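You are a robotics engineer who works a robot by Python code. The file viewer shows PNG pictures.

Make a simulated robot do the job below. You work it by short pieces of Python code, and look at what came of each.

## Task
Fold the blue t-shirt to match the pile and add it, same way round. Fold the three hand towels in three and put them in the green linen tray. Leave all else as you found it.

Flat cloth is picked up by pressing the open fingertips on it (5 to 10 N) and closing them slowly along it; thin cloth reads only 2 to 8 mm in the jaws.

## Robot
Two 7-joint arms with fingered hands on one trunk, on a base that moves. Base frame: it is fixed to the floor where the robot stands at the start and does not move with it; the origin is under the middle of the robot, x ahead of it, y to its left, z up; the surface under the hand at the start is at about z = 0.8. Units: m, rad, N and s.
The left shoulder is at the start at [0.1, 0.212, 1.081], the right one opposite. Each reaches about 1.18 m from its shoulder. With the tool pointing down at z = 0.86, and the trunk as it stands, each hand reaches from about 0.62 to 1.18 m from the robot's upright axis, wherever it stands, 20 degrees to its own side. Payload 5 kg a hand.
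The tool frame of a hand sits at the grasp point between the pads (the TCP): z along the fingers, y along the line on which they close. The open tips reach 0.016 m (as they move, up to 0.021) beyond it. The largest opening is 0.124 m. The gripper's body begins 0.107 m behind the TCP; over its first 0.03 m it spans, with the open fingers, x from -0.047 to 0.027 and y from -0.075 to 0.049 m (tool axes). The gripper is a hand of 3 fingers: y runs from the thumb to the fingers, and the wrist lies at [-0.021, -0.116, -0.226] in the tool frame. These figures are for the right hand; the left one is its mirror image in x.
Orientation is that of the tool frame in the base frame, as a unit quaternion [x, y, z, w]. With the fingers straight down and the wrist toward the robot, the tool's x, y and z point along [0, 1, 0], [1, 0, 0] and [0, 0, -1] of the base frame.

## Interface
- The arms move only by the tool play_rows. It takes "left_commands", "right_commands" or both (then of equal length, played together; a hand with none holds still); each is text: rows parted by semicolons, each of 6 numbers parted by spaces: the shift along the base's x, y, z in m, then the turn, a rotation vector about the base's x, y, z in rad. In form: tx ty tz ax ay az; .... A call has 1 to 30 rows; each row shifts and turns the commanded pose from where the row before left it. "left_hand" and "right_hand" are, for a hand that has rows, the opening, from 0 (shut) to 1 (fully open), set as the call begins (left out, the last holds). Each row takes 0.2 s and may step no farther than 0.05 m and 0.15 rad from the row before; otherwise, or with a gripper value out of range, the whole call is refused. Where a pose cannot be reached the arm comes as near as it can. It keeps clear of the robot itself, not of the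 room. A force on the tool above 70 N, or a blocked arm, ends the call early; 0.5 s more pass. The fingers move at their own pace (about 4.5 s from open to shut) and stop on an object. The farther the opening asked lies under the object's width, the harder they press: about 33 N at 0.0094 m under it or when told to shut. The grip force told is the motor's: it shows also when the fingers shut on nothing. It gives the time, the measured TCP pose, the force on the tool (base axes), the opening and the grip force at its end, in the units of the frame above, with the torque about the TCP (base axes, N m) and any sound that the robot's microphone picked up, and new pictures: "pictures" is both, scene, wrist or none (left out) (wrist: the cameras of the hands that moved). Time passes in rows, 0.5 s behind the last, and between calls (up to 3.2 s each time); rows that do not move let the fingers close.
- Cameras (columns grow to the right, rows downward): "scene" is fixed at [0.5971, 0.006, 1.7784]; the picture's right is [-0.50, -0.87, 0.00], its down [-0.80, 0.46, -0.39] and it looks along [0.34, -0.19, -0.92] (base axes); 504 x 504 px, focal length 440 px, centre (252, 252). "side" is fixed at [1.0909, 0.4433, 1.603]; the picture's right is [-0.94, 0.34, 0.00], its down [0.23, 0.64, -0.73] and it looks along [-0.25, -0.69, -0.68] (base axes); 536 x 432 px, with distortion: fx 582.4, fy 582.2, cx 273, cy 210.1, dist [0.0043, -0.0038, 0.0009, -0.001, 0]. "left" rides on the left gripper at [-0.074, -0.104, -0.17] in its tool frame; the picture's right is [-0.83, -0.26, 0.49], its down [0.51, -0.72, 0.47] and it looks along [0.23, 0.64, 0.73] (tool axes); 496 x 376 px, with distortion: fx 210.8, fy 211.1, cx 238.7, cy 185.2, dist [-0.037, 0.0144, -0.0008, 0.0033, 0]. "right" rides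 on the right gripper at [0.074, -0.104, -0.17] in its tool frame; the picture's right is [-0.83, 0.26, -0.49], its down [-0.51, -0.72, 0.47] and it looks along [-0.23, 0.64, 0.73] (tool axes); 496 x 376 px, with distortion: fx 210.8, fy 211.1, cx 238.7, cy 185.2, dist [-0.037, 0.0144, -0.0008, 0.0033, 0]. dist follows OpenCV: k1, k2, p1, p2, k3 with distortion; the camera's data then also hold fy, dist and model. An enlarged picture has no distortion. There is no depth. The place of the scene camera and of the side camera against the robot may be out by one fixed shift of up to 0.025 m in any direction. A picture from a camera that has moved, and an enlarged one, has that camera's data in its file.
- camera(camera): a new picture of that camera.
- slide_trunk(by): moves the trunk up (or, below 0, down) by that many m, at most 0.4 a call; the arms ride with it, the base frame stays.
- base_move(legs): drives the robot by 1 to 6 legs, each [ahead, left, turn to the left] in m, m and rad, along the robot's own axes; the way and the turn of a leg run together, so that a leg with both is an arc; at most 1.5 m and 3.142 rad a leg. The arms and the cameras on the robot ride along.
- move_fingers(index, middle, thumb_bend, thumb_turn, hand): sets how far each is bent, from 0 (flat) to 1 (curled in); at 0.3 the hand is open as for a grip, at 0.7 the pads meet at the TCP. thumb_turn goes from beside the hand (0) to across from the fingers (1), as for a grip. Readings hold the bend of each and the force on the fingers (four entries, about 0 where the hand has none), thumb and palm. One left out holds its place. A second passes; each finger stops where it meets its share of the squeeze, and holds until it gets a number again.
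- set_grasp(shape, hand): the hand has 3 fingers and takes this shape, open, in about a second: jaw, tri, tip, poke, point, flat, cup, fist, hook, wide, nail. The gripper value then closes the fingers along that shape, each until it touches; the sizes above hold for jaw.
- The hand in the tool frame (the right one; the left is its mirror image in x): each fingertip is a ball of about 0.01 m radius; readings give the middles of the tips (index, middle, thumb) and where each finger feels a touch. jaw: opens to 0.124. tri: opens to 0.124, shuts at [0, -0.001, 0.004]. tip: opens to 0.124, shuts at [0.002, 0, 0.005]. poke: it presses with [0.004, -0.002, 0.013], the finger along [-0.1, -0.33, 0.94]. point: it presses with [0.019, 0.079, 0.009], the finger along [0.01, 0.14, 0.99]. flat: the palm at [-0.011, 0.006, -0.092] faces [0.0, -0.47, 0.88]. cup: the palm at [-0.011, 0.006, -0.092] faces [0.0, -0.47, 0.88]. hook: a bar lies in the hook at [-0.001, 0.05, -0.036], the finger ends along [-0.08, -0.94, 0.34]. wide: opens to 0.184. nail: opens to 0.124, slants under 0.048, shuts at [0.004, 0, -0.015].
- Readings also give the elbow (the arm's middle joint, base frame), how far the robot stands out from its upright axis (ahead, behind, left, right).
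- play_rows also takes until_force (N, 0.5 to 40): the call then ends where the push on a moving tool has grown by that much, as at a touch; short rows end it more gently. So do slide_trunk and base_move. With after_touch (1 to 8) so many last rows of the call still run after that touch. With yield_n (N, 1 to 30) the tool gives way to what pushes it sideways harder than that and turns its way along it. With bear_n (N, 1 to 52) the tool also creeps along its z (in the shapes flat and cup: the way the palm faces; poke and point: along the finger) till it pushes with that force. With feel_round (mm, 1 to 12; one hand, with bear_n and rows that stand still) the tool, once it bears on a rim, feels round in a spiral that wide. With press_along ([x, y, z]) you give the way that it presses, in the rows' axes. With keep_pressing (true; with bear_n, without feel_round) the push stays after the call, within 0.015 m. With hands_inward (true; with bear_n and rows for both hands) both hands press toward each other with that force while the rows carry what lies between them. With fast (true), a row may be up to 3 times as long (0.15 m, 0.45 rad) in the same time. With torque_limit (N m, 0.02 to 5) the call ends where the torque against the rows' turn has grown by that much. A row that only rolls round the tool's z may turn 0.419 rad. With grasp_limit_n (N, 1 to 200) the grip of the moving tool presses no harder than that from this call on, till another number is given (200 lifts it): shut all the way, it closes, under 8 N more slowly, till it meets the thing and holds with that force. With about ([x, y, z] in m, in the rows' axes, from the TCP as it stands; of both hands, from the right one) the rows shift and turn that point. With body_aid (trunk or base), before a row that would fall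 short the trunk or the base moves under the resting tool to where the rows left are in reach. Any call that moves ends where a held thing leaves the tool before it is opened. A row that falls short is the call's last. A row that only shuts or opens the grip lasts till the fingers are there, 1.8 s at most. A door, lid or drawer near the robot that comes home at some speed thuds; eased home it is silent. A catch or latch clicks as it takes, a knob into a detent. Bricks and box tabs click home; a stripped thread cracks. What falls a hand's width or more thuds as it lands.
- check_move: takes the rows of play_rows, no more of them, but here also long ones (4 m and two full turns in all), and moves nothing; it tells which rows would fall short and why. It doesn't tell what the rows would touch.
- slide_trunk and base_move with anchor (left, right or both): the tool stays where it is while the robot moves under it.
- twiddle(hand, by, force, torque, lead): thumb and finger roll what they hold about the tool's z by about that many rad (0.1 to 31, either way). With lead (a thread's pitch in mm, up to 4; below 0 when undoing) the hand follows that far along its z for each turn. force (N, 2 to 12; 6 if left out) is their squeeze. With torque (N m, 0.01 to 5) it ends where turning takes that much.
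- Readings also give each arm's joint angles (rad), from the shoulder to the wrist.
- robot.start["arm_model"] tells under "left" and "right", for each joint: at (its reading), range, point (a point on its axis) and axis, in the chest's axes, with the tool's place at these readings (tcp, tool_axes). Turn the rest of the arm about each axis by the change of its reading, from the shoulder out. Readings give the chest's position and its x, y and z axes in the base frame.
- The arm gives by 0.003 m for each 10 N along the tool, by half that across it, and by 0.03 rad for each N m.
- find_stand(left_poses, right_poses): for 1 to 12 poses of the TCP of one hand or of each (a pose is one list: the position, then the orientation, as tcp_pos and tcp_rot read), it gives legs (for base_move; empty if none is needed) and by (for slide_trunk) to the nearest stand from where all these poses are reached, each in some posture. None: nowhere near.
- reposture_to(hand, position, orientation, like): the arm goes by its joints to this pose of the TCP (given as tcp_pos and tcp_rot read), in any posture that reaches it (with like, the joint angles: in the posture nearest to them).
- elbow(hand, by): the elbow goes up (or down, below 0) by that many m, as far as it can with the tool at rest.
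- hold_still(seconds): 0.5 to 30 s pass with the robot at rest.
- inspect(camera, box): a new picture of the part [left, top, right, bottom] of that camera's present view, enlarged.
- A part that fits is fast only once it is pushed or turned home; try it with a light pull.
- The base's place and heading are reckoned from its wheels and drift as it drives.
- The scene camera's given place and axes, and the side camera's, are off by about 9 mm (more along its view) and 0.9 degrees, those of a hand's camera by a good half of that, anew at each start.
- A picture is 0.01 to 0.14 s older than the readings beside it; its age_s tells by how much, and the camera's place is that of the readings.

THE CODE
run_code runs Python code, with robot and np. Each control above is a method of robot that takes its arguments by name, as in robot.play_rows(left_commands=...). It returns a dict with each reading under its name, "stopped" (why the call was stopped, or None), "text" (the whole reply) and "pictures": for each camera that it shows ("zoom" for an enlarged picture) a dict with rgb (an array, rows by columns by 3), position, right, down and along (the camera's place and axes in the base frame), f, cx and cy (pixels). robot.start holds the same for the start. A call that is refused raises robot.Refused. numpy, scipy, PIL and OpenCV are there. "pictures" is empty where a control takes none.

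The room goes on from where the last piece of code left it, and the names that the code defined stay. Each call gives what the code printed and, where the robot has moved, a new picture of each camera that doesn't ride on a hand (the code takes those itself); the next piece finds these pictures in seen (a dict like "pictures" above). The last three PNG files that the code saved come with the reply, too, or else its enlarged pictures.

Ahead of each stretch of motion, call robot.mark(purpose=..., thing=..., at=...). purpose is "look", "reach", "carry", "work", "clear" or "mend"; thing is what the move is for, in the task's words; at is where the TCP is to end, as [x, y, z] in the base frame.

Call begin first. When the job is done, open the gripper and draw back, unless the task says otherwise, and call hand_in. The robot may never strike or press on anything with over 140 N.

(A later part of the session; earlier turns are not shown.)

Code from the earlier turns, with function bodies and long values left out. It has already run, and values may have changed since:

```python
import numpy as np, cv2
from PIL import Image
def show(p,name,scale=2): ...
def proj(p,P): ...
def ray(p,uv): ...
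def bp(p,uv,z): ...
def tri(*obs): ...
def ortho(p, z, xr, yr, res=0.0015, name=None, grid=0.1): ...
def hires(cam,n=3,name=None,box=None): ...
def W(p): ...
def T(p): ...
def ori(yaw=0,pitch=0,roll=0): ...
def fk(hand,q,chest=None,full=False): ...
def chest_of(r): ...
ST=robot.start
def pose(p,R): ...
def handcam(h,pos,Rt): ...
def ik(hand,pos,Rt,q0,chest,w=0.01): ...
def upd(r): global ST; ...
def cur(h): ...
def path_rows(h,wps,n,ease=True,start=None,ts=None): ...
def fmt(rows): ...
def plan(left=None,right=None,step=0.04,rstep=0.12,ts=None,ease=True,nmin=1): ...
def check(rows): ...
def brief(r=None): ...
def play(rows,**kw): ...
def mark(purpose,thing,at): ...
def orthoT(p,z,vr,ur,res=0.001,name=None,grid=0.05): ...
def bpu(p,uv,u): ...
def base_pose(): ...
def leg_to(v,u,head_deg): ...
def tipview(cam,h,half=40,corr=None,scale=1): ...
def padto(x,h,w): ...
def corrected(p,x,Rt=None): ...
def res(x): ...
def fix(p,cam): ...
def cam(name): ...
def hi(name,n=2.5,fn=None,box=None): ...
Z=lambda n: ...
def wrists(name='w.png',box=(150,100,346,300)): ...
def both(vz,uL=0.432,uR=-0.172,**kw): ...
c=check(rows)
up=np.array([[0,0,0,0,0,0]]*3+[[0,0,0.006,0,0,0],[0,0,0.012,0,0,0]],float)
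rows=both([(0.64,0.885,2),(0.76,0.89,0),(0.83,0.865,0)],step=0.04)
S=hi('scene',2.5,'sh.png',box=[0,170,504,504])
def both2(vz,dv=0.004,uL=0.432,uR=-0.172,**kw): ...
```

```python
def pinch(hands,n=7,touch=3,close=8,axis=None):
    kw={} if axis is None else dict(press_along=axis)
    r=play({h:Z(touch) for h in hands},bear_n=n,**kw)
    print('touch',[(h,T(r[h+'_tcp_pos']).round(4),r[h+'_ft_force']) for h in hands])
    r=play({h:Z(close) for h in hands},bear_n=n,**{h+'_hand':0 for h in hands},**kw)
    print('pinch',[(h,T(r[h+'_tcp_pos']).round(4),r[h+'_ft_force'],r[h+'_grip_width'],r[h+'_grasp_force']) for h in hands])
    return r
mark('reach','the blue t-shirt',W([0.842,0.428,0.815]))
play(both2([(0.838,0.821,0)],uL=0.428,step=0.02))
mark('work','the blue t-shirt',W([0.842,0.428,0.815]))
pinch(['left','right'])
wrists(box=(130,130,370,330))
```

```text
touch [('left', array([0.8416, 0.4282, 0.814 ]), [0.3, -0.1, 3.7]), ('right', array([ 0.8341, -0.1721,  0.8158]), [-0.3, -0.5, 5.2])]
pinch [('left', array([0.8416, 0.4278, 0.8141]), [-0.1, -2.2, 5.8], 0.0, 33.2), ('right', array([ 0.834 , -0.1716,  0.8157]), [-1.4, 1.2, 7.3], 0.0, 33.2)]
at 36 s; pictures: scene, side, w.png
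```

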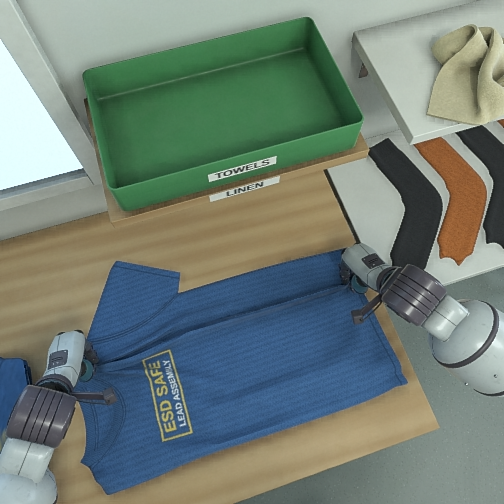

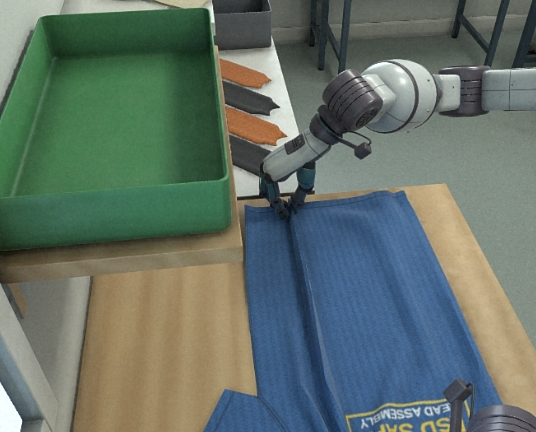

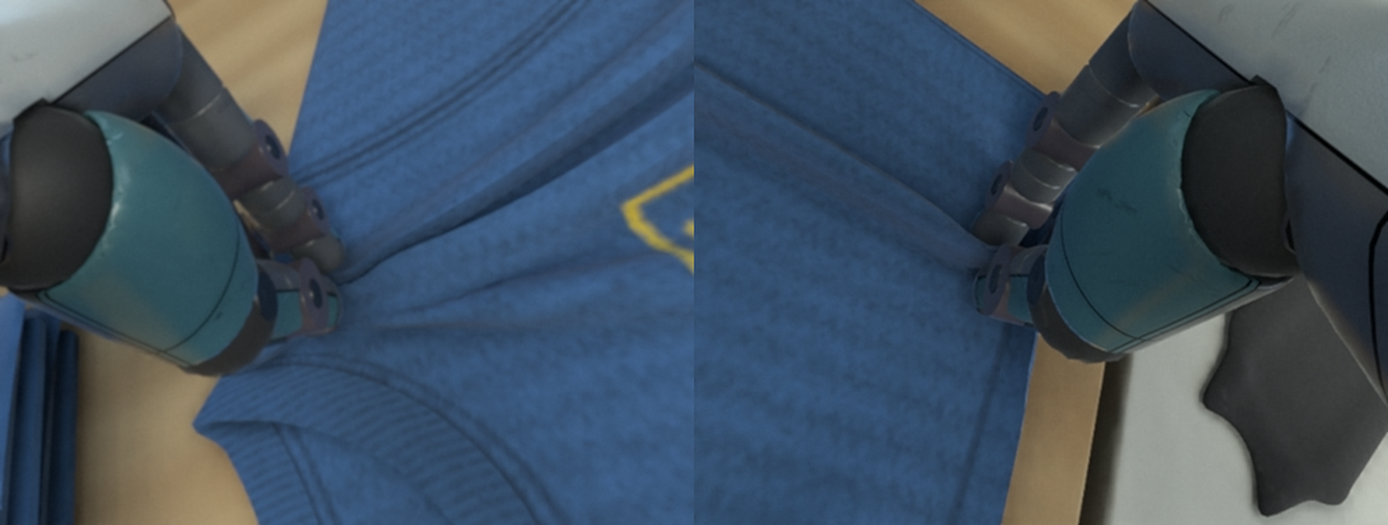

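```python
rows=both2([(0.805,0.875,0),(0.70,0.975,-2),(0.585,1.052,-5)],uL=0.428,step=0.025)
mark('work','the blue t-shirt',W([0.589,0.428,1.052]))
play(rows); brief()
S=hi('scene',2.5,'sh.png',box=[0,170,504,504]); D=hi('side',2,'dh.png')
Image.fromarray(np.hstack([cam('left')['rgb'],cam('right')['rgb']])).resize((1488,564),Image.LANCZOS).save('w.png')
```

```text
t 39.5 stopped: None
  left T [0.5895 0.4291 1.0477] yaw,roll,-pitch [0.2 0.3 4.8] F [-0.3, -0.9, -0.6] w 0.0 g 33.0 elbowT [0.28 0.76 1.05]
  right T [ 0.5814 -0.1722  1.0472] yaw,roll,-pitch [-0.  -0.1  5.1] F [0.1, 0.6, -0.4] w 0.0 g 32.7 elbowT [ 0.31 -0.53  1.06]
at 41 s; pictures: scene, side, sh.png, dh.png, w.png
```

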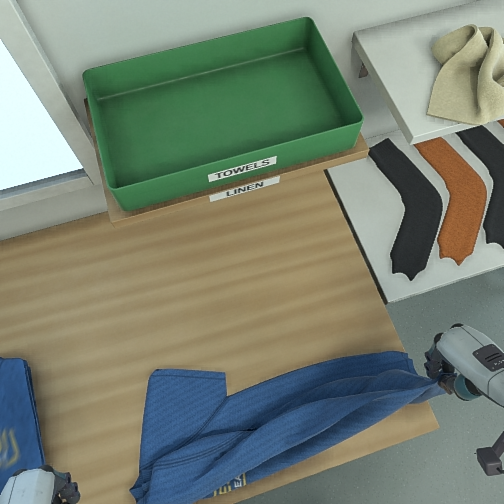

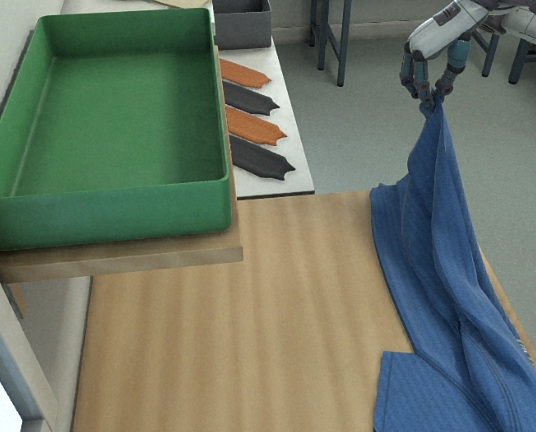

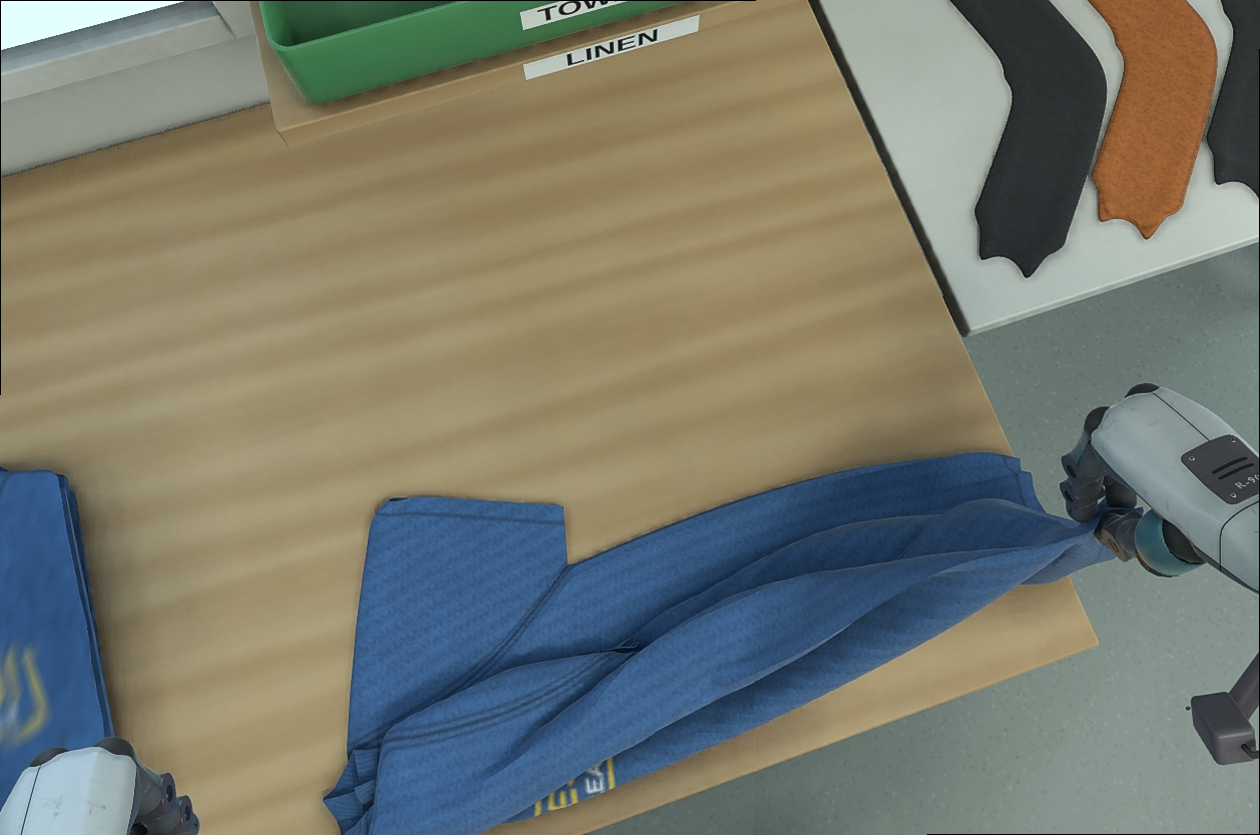

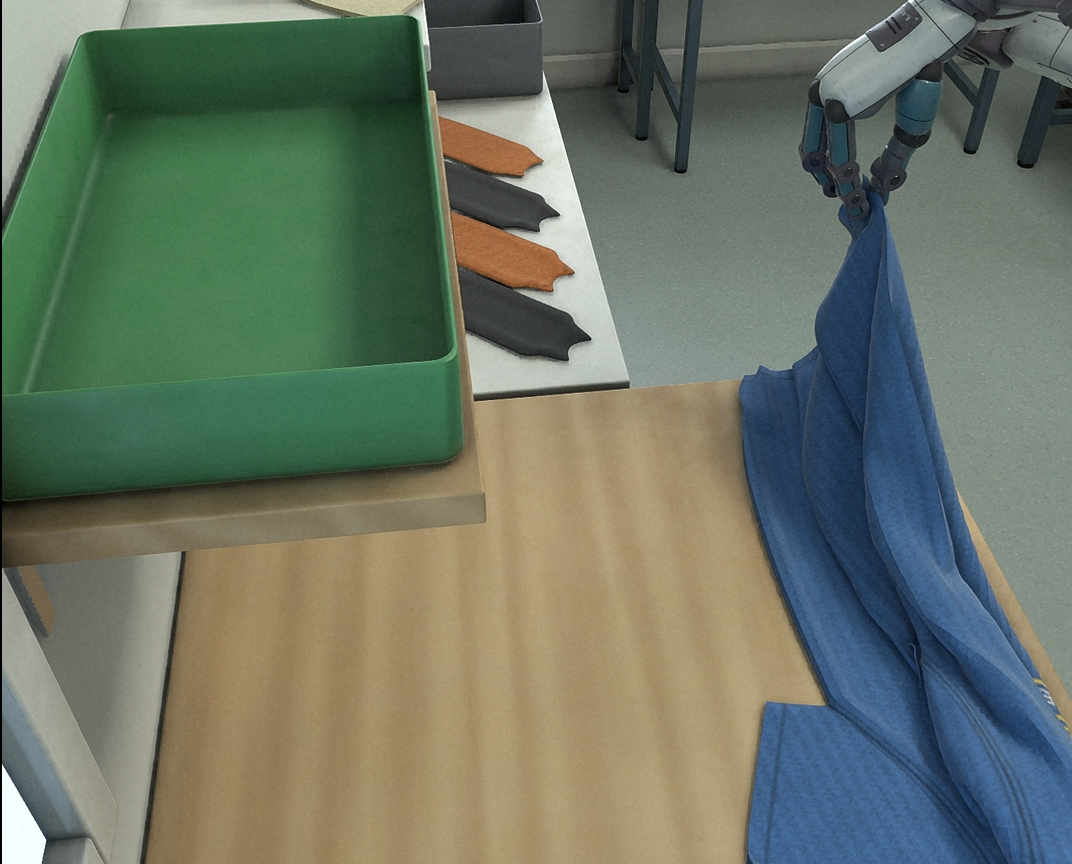

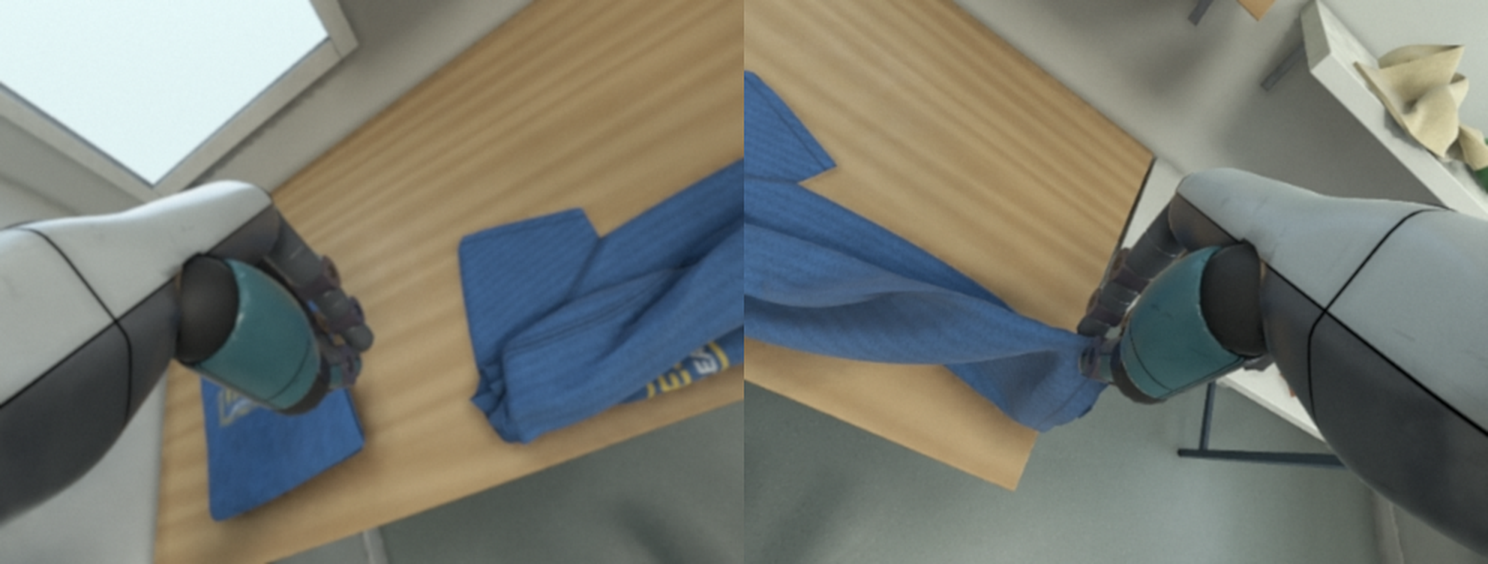

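```python
print(ST['left_fingertips'],ST['right_fingertips'],ST['left_finger forces'],ST['right_finger forces'])
Lz=fix(robot.inspect(camera='left',box=[290,190,430,310])['pictures']['zoom'],'left'); show(Lz,'z1.png',2.4)
Sz=fix(robot.inspect(camera='scene',box=[110,384,230,504])['pictures']['zoom'],'scene'); show(Sz,'z2.png',2)
Lh=hi('left',3,None,box=[240,100,496,376])
a=orthoT(Lh,0.815,(0.45,0.85),(0.0,0.55),res=0.0006,name='o1.png')
```

```text
[[-0.0085, 0.0036, 0.0052], [0.0171, 0.0002, 0.0028], [0.0011, -0.013, 0.0035]] [[0.0081, 0.0062, 0.0053], [-0.0169, 0.0048, 0.0042], [0.0007, -0.0111, 0.0042]] [0.0, 0.0, 0.0, 0.0, 0.0, 0.0] [0.1, 0.0, 0.0, 0.1, 0.1, 0.0]
at 41 s; pictures: z1.png, z2.png, o1.png
```

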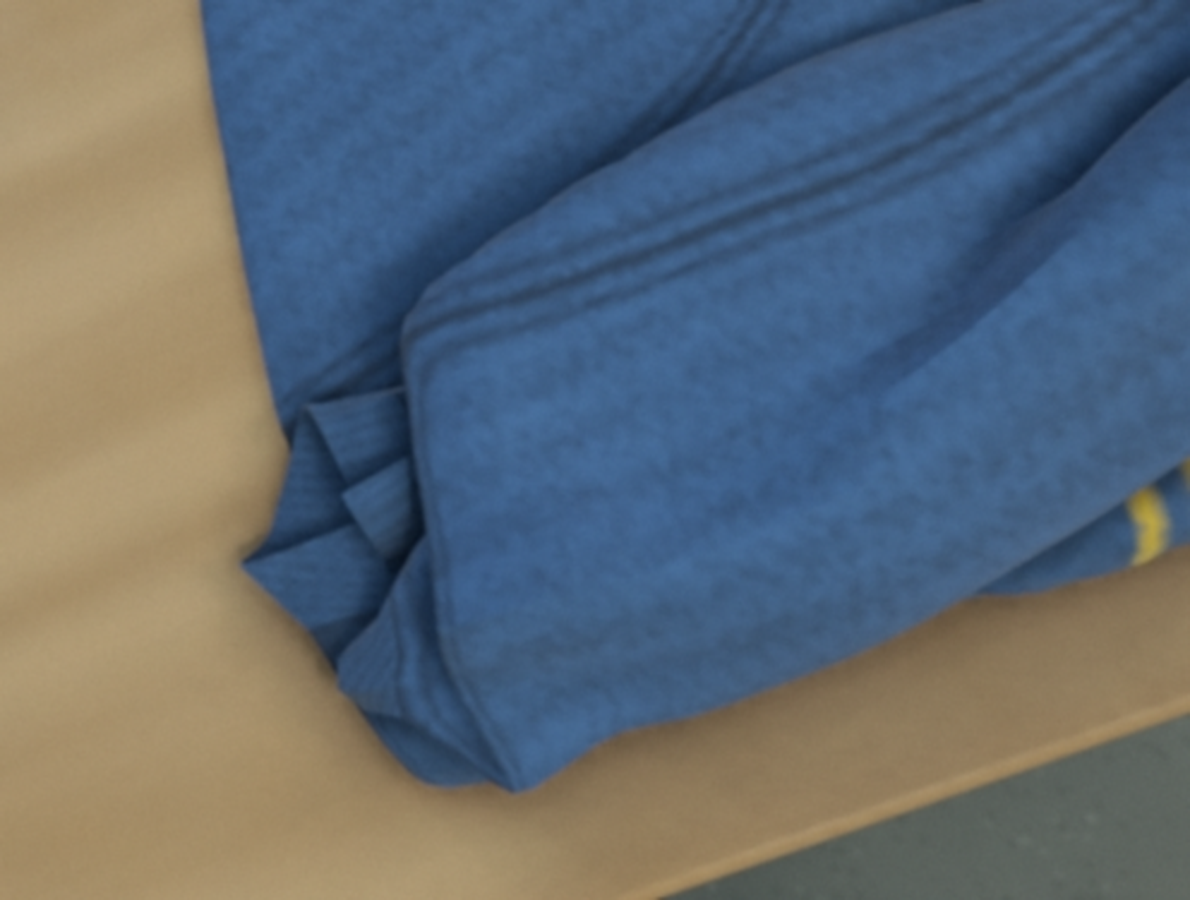

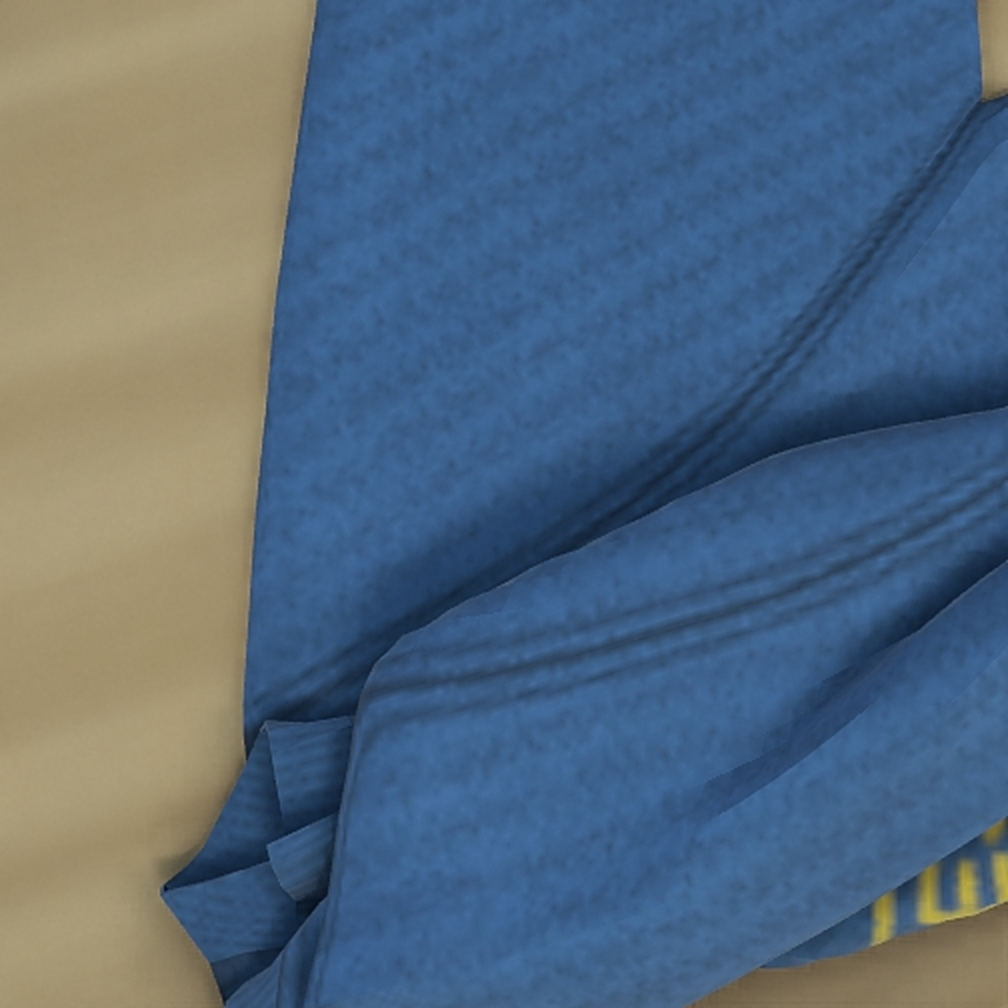

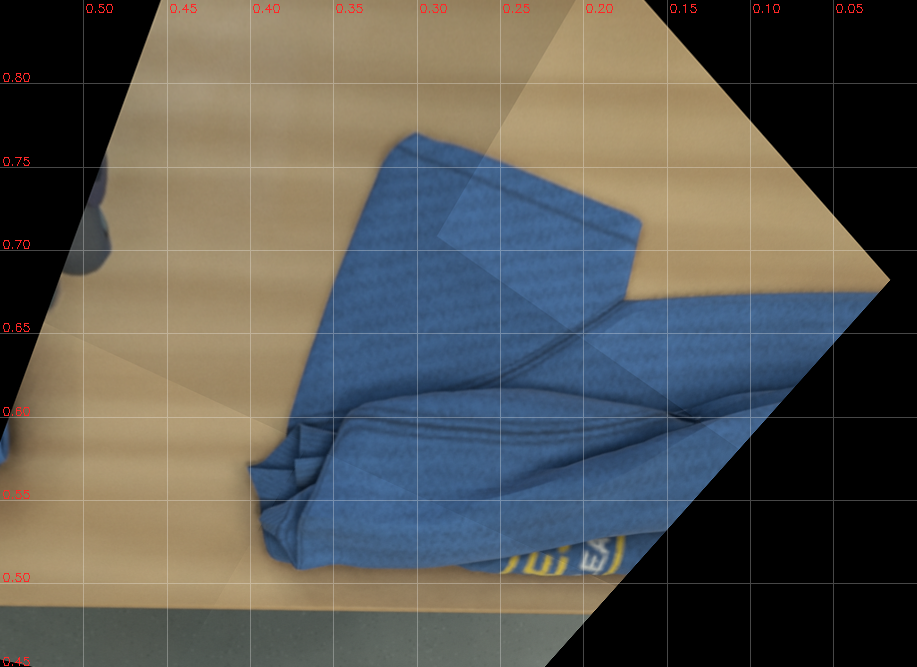

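```python
X,e=tri((Lz,np.array((405,335))/2.4),(Sz,np.array((362,697))/2)); print('seam end',T(X),e)
X,e=tri((Lz,np.array((243,565))/2.4),(Sz,np.array((161,889))/2)); print('collar tip',T(X),e)
X,e=tri((Lz,np.array((306,404))/2.4),(Sz,np.array((263,722))/2)); print('collar 2',T(X),e)
X,e=tri((Lz,np.array((342,494))/2.4),(Sz,np.array((267,845))/2)); print('collar 3',T(X),e)
X,e=tri((S,(630,648)),(D,(915,650))); print('armpit',T(X),e)
for z in(0.82,0.84,0.86): print(z,T(bp(Lz,np.array((517,792))/2.4,z)))
for yaw,p in((0,0),(-20,0),(0,-15),(-20,-15),(-30,0)):
    print(yaw,p,check(plan(left=[(W([0.535,0.35,0.90]),ori(yaw,p)),(W([0.535,0.35,0.84]),ori(yaw,p))])).split('\n')[0])
```

```text
seam end [0.5976 0.3427 0.8307] [0.0011, 0.0011]
collar tip [0.5734 0.4046 0.7955] [0.0012, 0.0012]
collar 2 [0.5997 0.3717 0.8033] [0.0017, 0.0017]
collar 3 [0.5747 0.3735 0.8179] [0.001, 0.001]
armpit [0.6027 0.1405 0.8191] [0.0003, 0.0003]
0.82 [0.5085 0.3714 0.82  ]
0.84 [0.5084 0.3703 0.84  ]
0.86 [0.5082 0.3693 0.86  ]
0 0 left hand would fall short: row 5, 6, 7, 8 (row 5: joint 4 at its end (1 is at the shoulder); short by 0.011 m and 0.0 rad; the last pose is in reach with the trunk moved by 0.1 m; with body_aid the robot looks for a place from which the rows are in reach)
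-20 0 left hand would fall short: row 7 (row 7: joint 4 at its end (1 is at the shoulder); short by 0.012 m and 0.0 rad; the last pose is in reach with the trunk moved by 0.05 m; with body_aid the robot looks for a place from which the rows are in reach)
0 -15 every row is in reach
-20 -15 every row is in reach
-30 0 every row is in reach
at 41 s; pictures: scene, side
```

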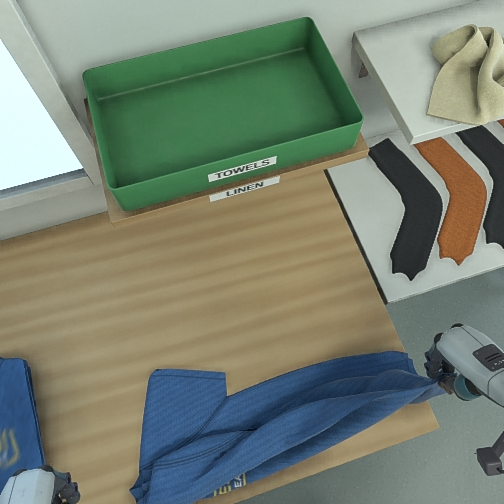

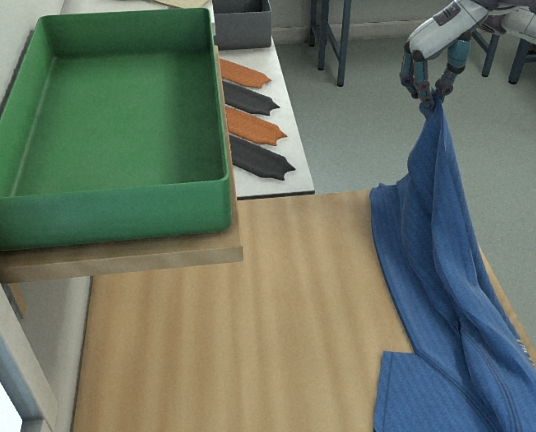

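```python
mark('mend','the blue t-shirt',W([0.52,0.33,0.885]))
r=upd(robot.slide_trunk(by=0.2,anchor='both')); brief(); print(r['chest position'],r['chest axes'],r['left_joint angles'],r['right_joint angles'],r['trunk travel left (down, up)'])
for p in(10,20,30):
    print(p,check(plan(left=[(W([0.52,0.33,0.89]),ori(0,p)),(W([0.52,0.33,0.83]),ori(0,p))])).split('\n')[0])
```

```text
t 44.9 stopped: None
  left T [0.59   0.429  1.0471] yaw,roll,-pitch [0.2 0.3 5.1] F [0.1, -0.2, 0.4] w 0.0 g 21.6 elbowT [0.2  0.77 1.22]
  right T [ 0.5818 -0.172   1.0466] yaw,roll,-pitch [ 0.1 -0.3  5.1] F [-0.1, -0.1, -0.5] w 0.0 g 32.6 elbowT [ 0.23 -0.55  1.21]
[0.0613, 0.0965, 1.287] [[0.8983, -0.1826, -0.3996], [0.1991, 0.98, 0.0], [0.3916, -0.0795, 0.9167]] [1.457, 1.309, -0.979, 2.269, 1.077, -1.379, 0.929] [1.487, 1.241, -1.009, 2.318, -2.101, 1.449, -2.128] [-0.471, 0.093]
10 every row is in reach
20 left hand would fall short: row 5, 6 (row 5: joint 4 at its end (1 is at the shoulder); short by 0.027 m and 0.052 rad; another posture of the arm reaches the last pose; with body_aid the robot looks for a place from which the rows are in reach)
30 left hand would fall short: row 4, 5, 6, 7 (row 4: joint 4 at its end (1 is at the shoulder); short by 0.013 m and 0.035 rad; another posture of the arm reaches the last pose; with body_aid the robot looks for a place from which the rows are in reach)
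at 45 s; pictures: scene, side
```

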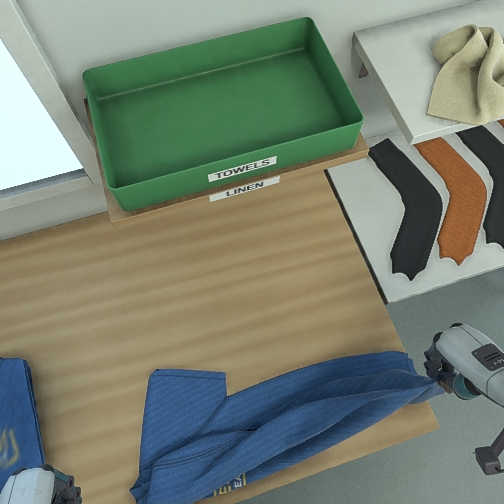

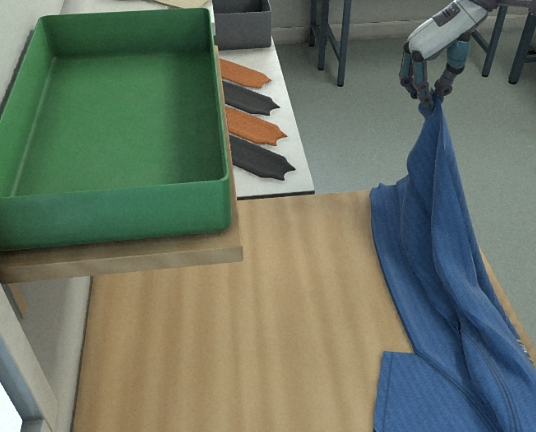

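```python
rows=plan(left=[(W([0.535,0.385,0.895]),ori(-8,14))]); c=check(rows); print(c)
if 'every row' in c:
    play(rows,left_hand=0.5); brief()
    Lz2=fix(robot.inspect(camera='left',box=[200,140,440,340])['pictures']['zoom'],'left'); show(Lz2,'z1.png',2.4)
```

```text
every row is in reach
left fingertips at the last pose, as now bent (base frame): [[0.597, 0.259, 0.892], [0.613, 0.283, 0.892], [0.604, 0.271, 0.9]]
t 47.7 stopped: None
  left T [0.5344 0.3847 0.8956] yaw,roll,-pitch [ -8.3   0.  -13.8] F [-0.2, -0.5, 0.7] w 0.0619 g 0.0 elbowT [0.13 0.79 1.2 ]
  right T [ 0.5816 -0.1722  1.0473] yaw,roll,-pitch [ 0.1 -0.3  5. ] F [-0.2, -0.1, -0.6] w 0.0 g 33.4 elbowT [ 0.23 -0.55  1.21]
at 48 s; pictures: scene, side, z1.png
```

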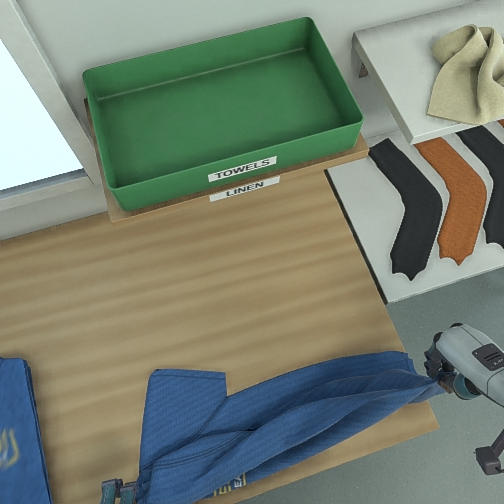

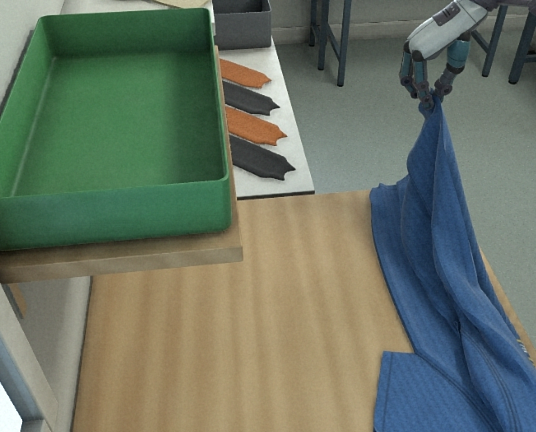

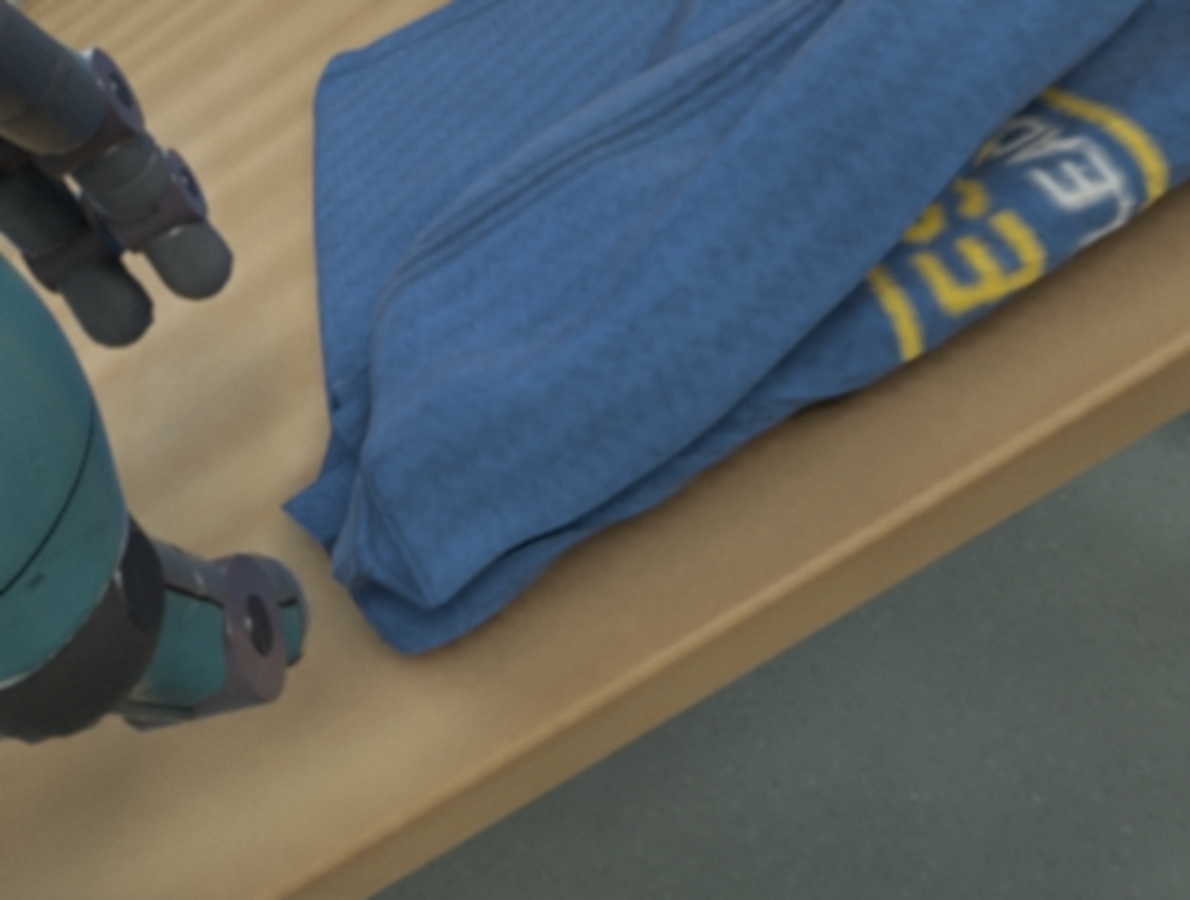

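```python
for nm,a,b in(('corner',(517,792),(432,607)),('collar tip',(243,565),(283,507)),('lower pleat',(435,785),(410,654)),('collar far tip',(338,670),(333,575)),('edge mid',(443,645),(367,470)),('seam end',(405,335),(385,292))):
    X,e=tri((Lz,np.array(a)/2.4),(Lz2,np.array(b)/2.4)); print(nm,T(X),e)
for uv in((520,545),(600,505),(700,437),(800,335)):
    print([T(bp(Lz2,np.array(uv)/2.4,z)).round(3).tolist() for z in(0.815,0.825,0.835)])
for uv in((610,740),(700,715),(850,660),(980,595)):
    print(T(bp(Lz,np.array(uv)/2.4,0.83)))
```

```text
corner [0.5085 0.3709 0.8253] [0.0002, 0.0002]
collar tip [0.5704 0.4019 0.8085] [0.0001, 0.0001]
lower pleat [0.5155 0.387  0.8003] [0.0003, 0.0003]
collar far tip [0.5422 0.3945 0.808 ] [0.001, 0.001]
edge mid [0.5362 0.3673 0.8443] [0.0012, 0.0012]
seam end [0.5966 0.3403 0.8323] [0.0017, 0.0017]
[[0.516, 0.346, 0.815], [0.51, 0.345, 0.825], [0.504, 0.345, 0.835]]
[[0.513, 0.325, 0.815], [0.507, 0.325, 0.825], [0.502, 0.325, 0.835]]
[[0.514, 0.296, 0.815], [0.508, 0.298, 0.825], [0.502, 0.299, 0.835]]
[[0.522, 0.262, 0.815], [0.515, 0.265, 0.825], [0.509, 0.268, 0.835]]
[0.5108 0.3499 0.83  ]
[0.5091 0.3328 0.83  ]
[0.5085 0.3039 0.83  ]
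[0.5104 0.2781 0.83  ]
at 48 s; pictures: none, as the robot has not moved
```

```python
rows=plan(left=[(W([0.521,0.332,0.868]),ori(-6,12)),(W([0.521,0.328,0.831]),ori(-5,12))],step=0.025); c=check(rows); print(c)
if 'every row' in c:
    mark('mend','the blue t-shirt',W([0.521,0.328,0.831]))
    play(rows); brief()
    a=robot.inspect(camera='left',box=[150,140,390,340])['pictures']['zoom']['rgb']
    play({'left':Z(6)},left_hand=0); brief(); print(ST['left_fingertips'])
    b=robot.inspect(camera='left',box=[150,140,390,340])['pictures']['zoom']['rgb']
    Image.fromarray(np.hstack([a,b])).resize((1488,564),Image.LANCZOS).save('w.png')
```

```text
every row is in reach
left fingertips at the last pose, as now bent (base frame): [[0.614, 0.196, 0.835], [0.621, 0.22, 0.835], [0.538, 0.229, 0.819]]
t 49.3 stopped: None
  left T [0.5213 0.3279 0.8314] yaw,roll,-pitch [ -5.   -0.2 -12.4] F [-0.2, -0.6, 1.1] w 0.0619 g 0.0 elbowT [0.17 0.75 1.12]
  right T [ 0.5814 -0.1721  1.0475] yaw,roll,-pitch [ 0.1 -0.3  5. ] F [-0.2, 0.2, -0.6] w 0.0 g 32.8 elbowT [ 0.23 -0.55  1.21]
t 54.0 stopped: None
  left T [0.5216 0.3284 0.8314] yaw,roll,-pitch [ -4.9  -0.2 -12.3] F [-0.1, -0.3, 1.1] w 0.0 g 33.1 elbowT [0.17 0.75 1.12]
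  right T [ 0.5815 -0.1721  1.0475] yaw,roll,-pitch [ 0.1 -0.3  5. ] F [-0.1, 0.1, -0.6] w 0.0 g 33.8 elbowT [ 0.23 -0.55  1.21]
[[-0.0084, 0.0045, 0.0054], [0.0143, 0.0029, 0.0048], [-0.0003, -0.0142, 0.0034]]
at 54 s; pictures: scene, side, w.png
```

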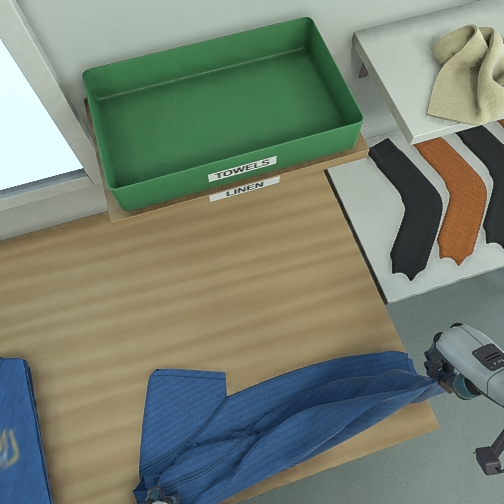

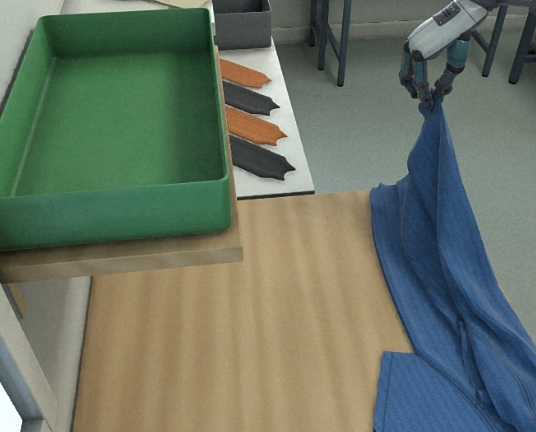

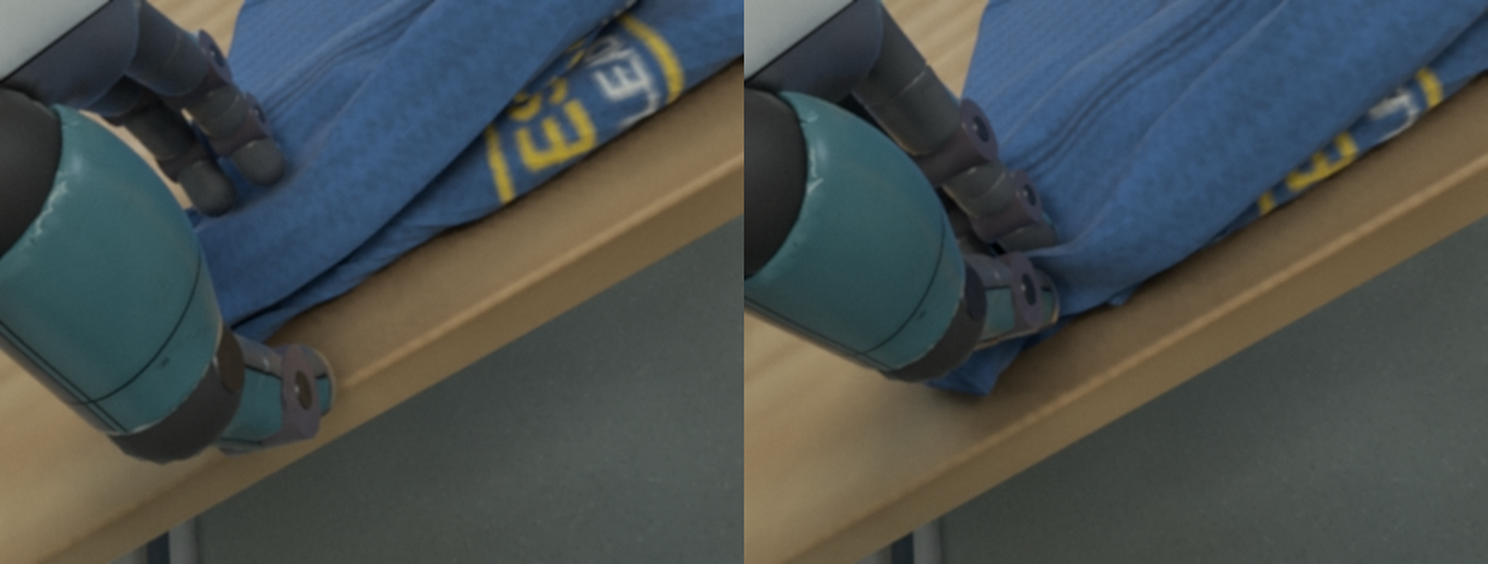

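```python
rows=plan(left=[(W([0.53,0.345,0.90]),ori(-4,8)),(W([0.565,0.385,0.99]),ori(-2,2)),(W([0.585,0.40,1.05]),ori(0,-3))],step=0.02)
mark('mend','the blue t-shirt',W([0.585,0.40,1.05]))
play(rows); brief()
S=hi('scene',2.5,'sh.png',box=[0,250,504,504]); D=hi('side',3,'dh.png',box=[300,60,536,432])
Image.fromarray(np.hstack([cam('left')['rgb'],cam('right')['rgb']])).resize((1488,564),Image.LANCZOS).save('w.png')
```

```text
t 57.5 stopped: None
  left T [0.5846 0.3994 1.0498] yaw,roll,-pitch [-0.3  0.2  3.2] F [-0.4, -0.3, -0.1] w 0.0 g 33.0 elbowT [0.21 0.77 1.21]
  right T [ 0.5816 -0.1721  1.0474] yaw,roll,-pitch [ 0.1 -0.3  5. ] F [0.0, 0.1, -0.3] w 0.0 g 33.1 elbowT [ 0.23 -0.55  1.21]
at 58 s; pictures: scene, side, sh.png, dh.png, w.png
```

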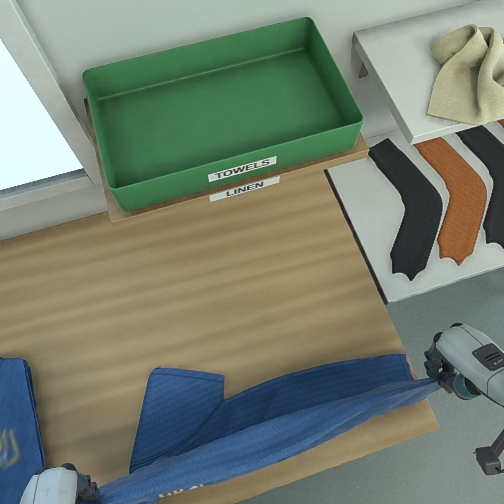

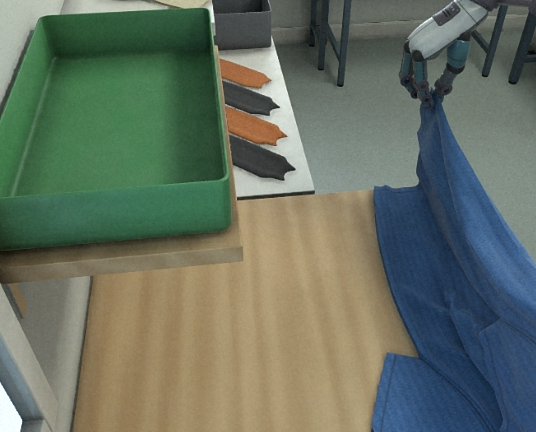

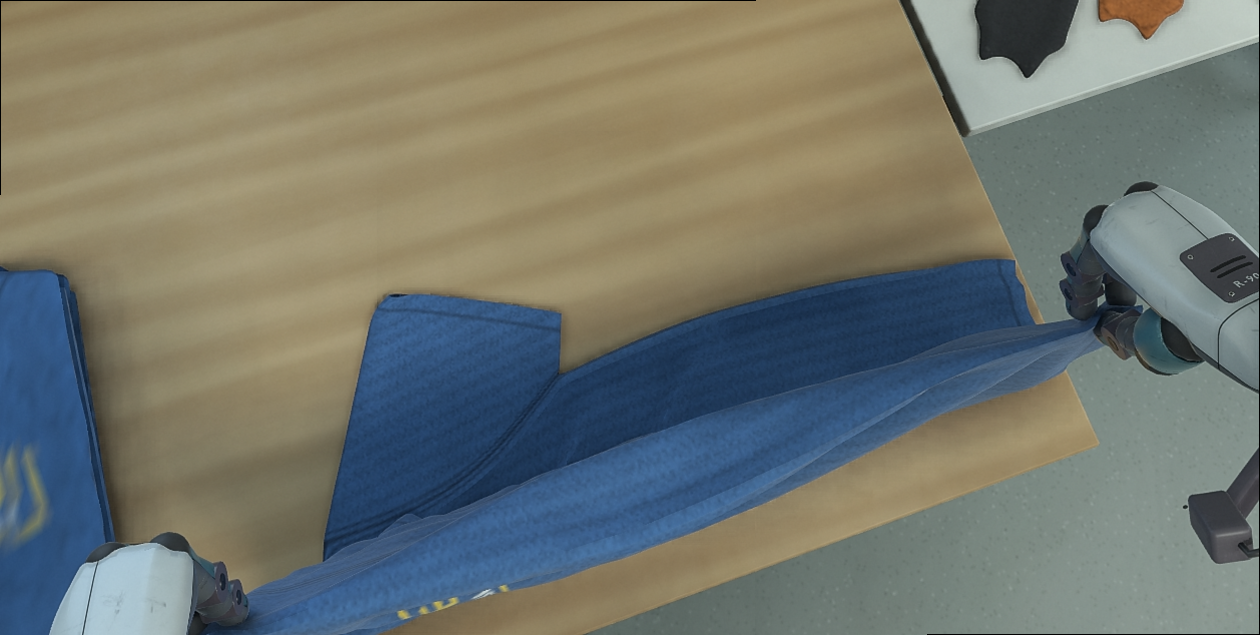

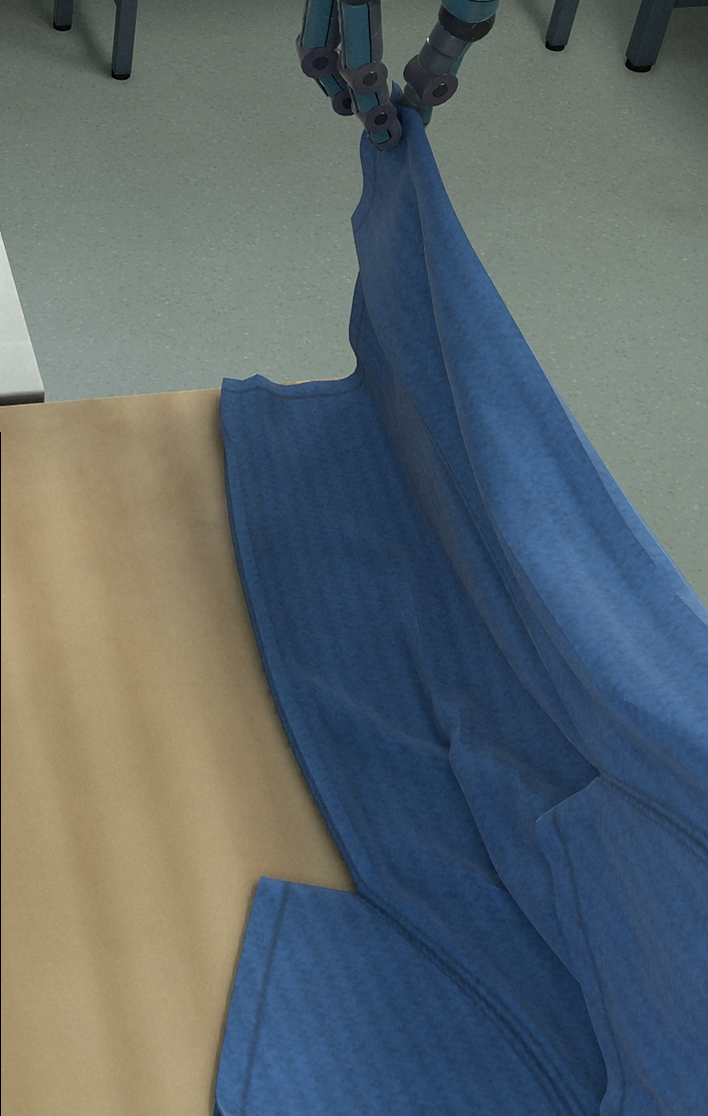

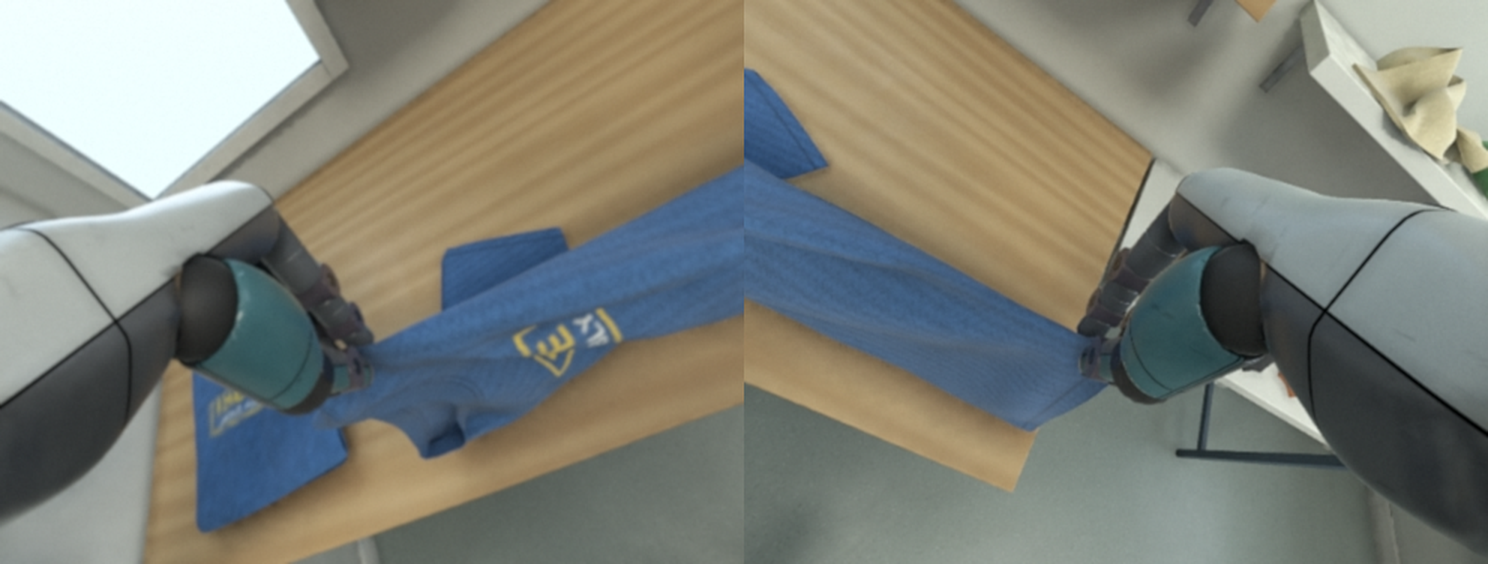

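```python
for nm,uv in(('armpit',(558,375)),('hem corner',(1014,261)),('sleeve tip',(385,296)),('seam',(325,535)),('mid',(780,296))): print(nm,T(bp(S,uv,0.803)))
Lh=hi('left',3,'lh.png',box=[190,130,496,330])
X,e=tri((D,(598,775)),(S,(520,487))); print(T(X),e)
```

```text
armpit [0.6758 0.1802 0.803 ]
hem corner [ 0.6404 -0.2235  0.803 ]
sleeve tip [0.7851 0.3031 0.803 ]
seam [0.6185 0.3922 0.803 ]
mid [ 0.6771 -0.02    0.803 ]
[0.6015 0.2199 0.9411] [0.0008, 0.0008]
at 58 s; pictures: lh.png
```

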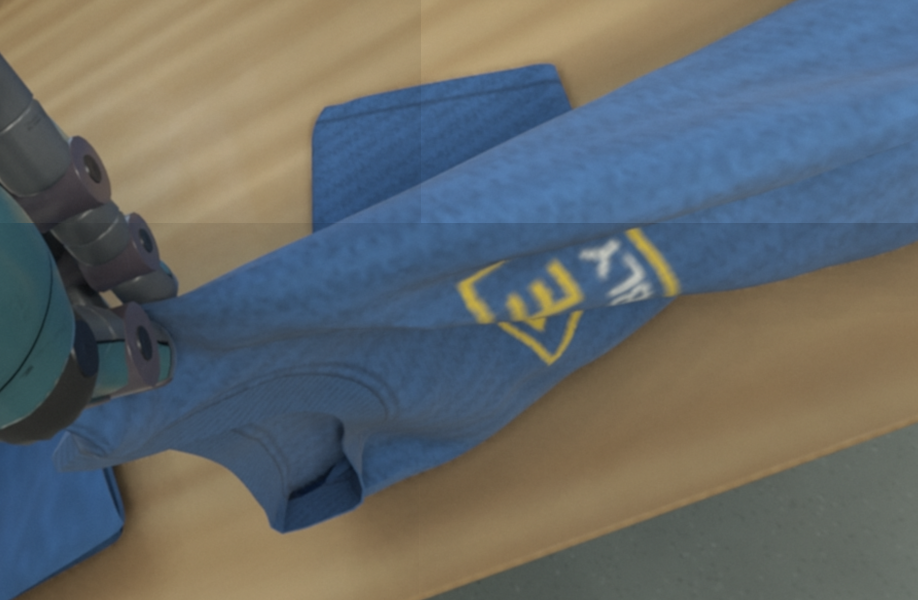

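```python
wp=[(0.565,1.025,-4),(0.63,0.995,-3),(0.71,0.925,-2),(0.765,0.877,-1),(0.803,0.828,0)]
k=np.linspace(0.3,1,5)
rows=plan(left=[(W([v+0.008*a,0.40-0.008*a,z]),ori(0,p)) for (v,z,p),a in zip(wp,k)],right=[(W([v-0.006*a,-0.172-0.013*a,z]),ori(0,p)) for (v,z,p),a in zip(wp,k)],step=0.018)
c=check(rows); print(len(rows['left']),c)
if 'every row' in c:
    mark('work','the blue t-shirt',W([0.811,0.392,0.828]))
    play(rows); brief()
    S=hi('scene',2.5,'sh.png',box=[0,200,504,504]); orthoT(S,0.808,(0.45,0.95),(-0.3,0.65),name='o1.png')
    Image.fromarray(np.hstack([cam('left')['rgb'],cam('right')['rgb']])).resize((1488,564),Image.LANCZOS).save('w.png')
```

```text
27 every row is in reach
left fingertips at the last pose, as now bent (base frame): [[0.877, 0.211, 0.822], [0.88, 0.235, 0.824], [0.86, 0.223, 0.824]]
right fingertips at the last pose, as now bent (base frame): [[0.752, -0.335, 0.823], [0.745, -0.36, 0.824], [0.732, -0.34, 0.824]]
t 64.3 stopped: None
  left T [0.8111 0.3924 0.8281] yaw,roll,-pitch [ 0.2 -0.2 -0. ] F [-0.8, -0.7, 0.8] w 0.0 g 32.4 elbowT [0.33 0.67 1.09]
  right T [ 0.796  -0.1856  0.8282] yaw,roll,-pitch [0.2 0.2 0. ] F [-0.5, 0.2, 0.2] w 0.0 g 33.2 elbowT [ 0.32 -0.46  1.1 ]
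at 64 s; pictures: scene, side, sh.png, o1.png, w.png
```

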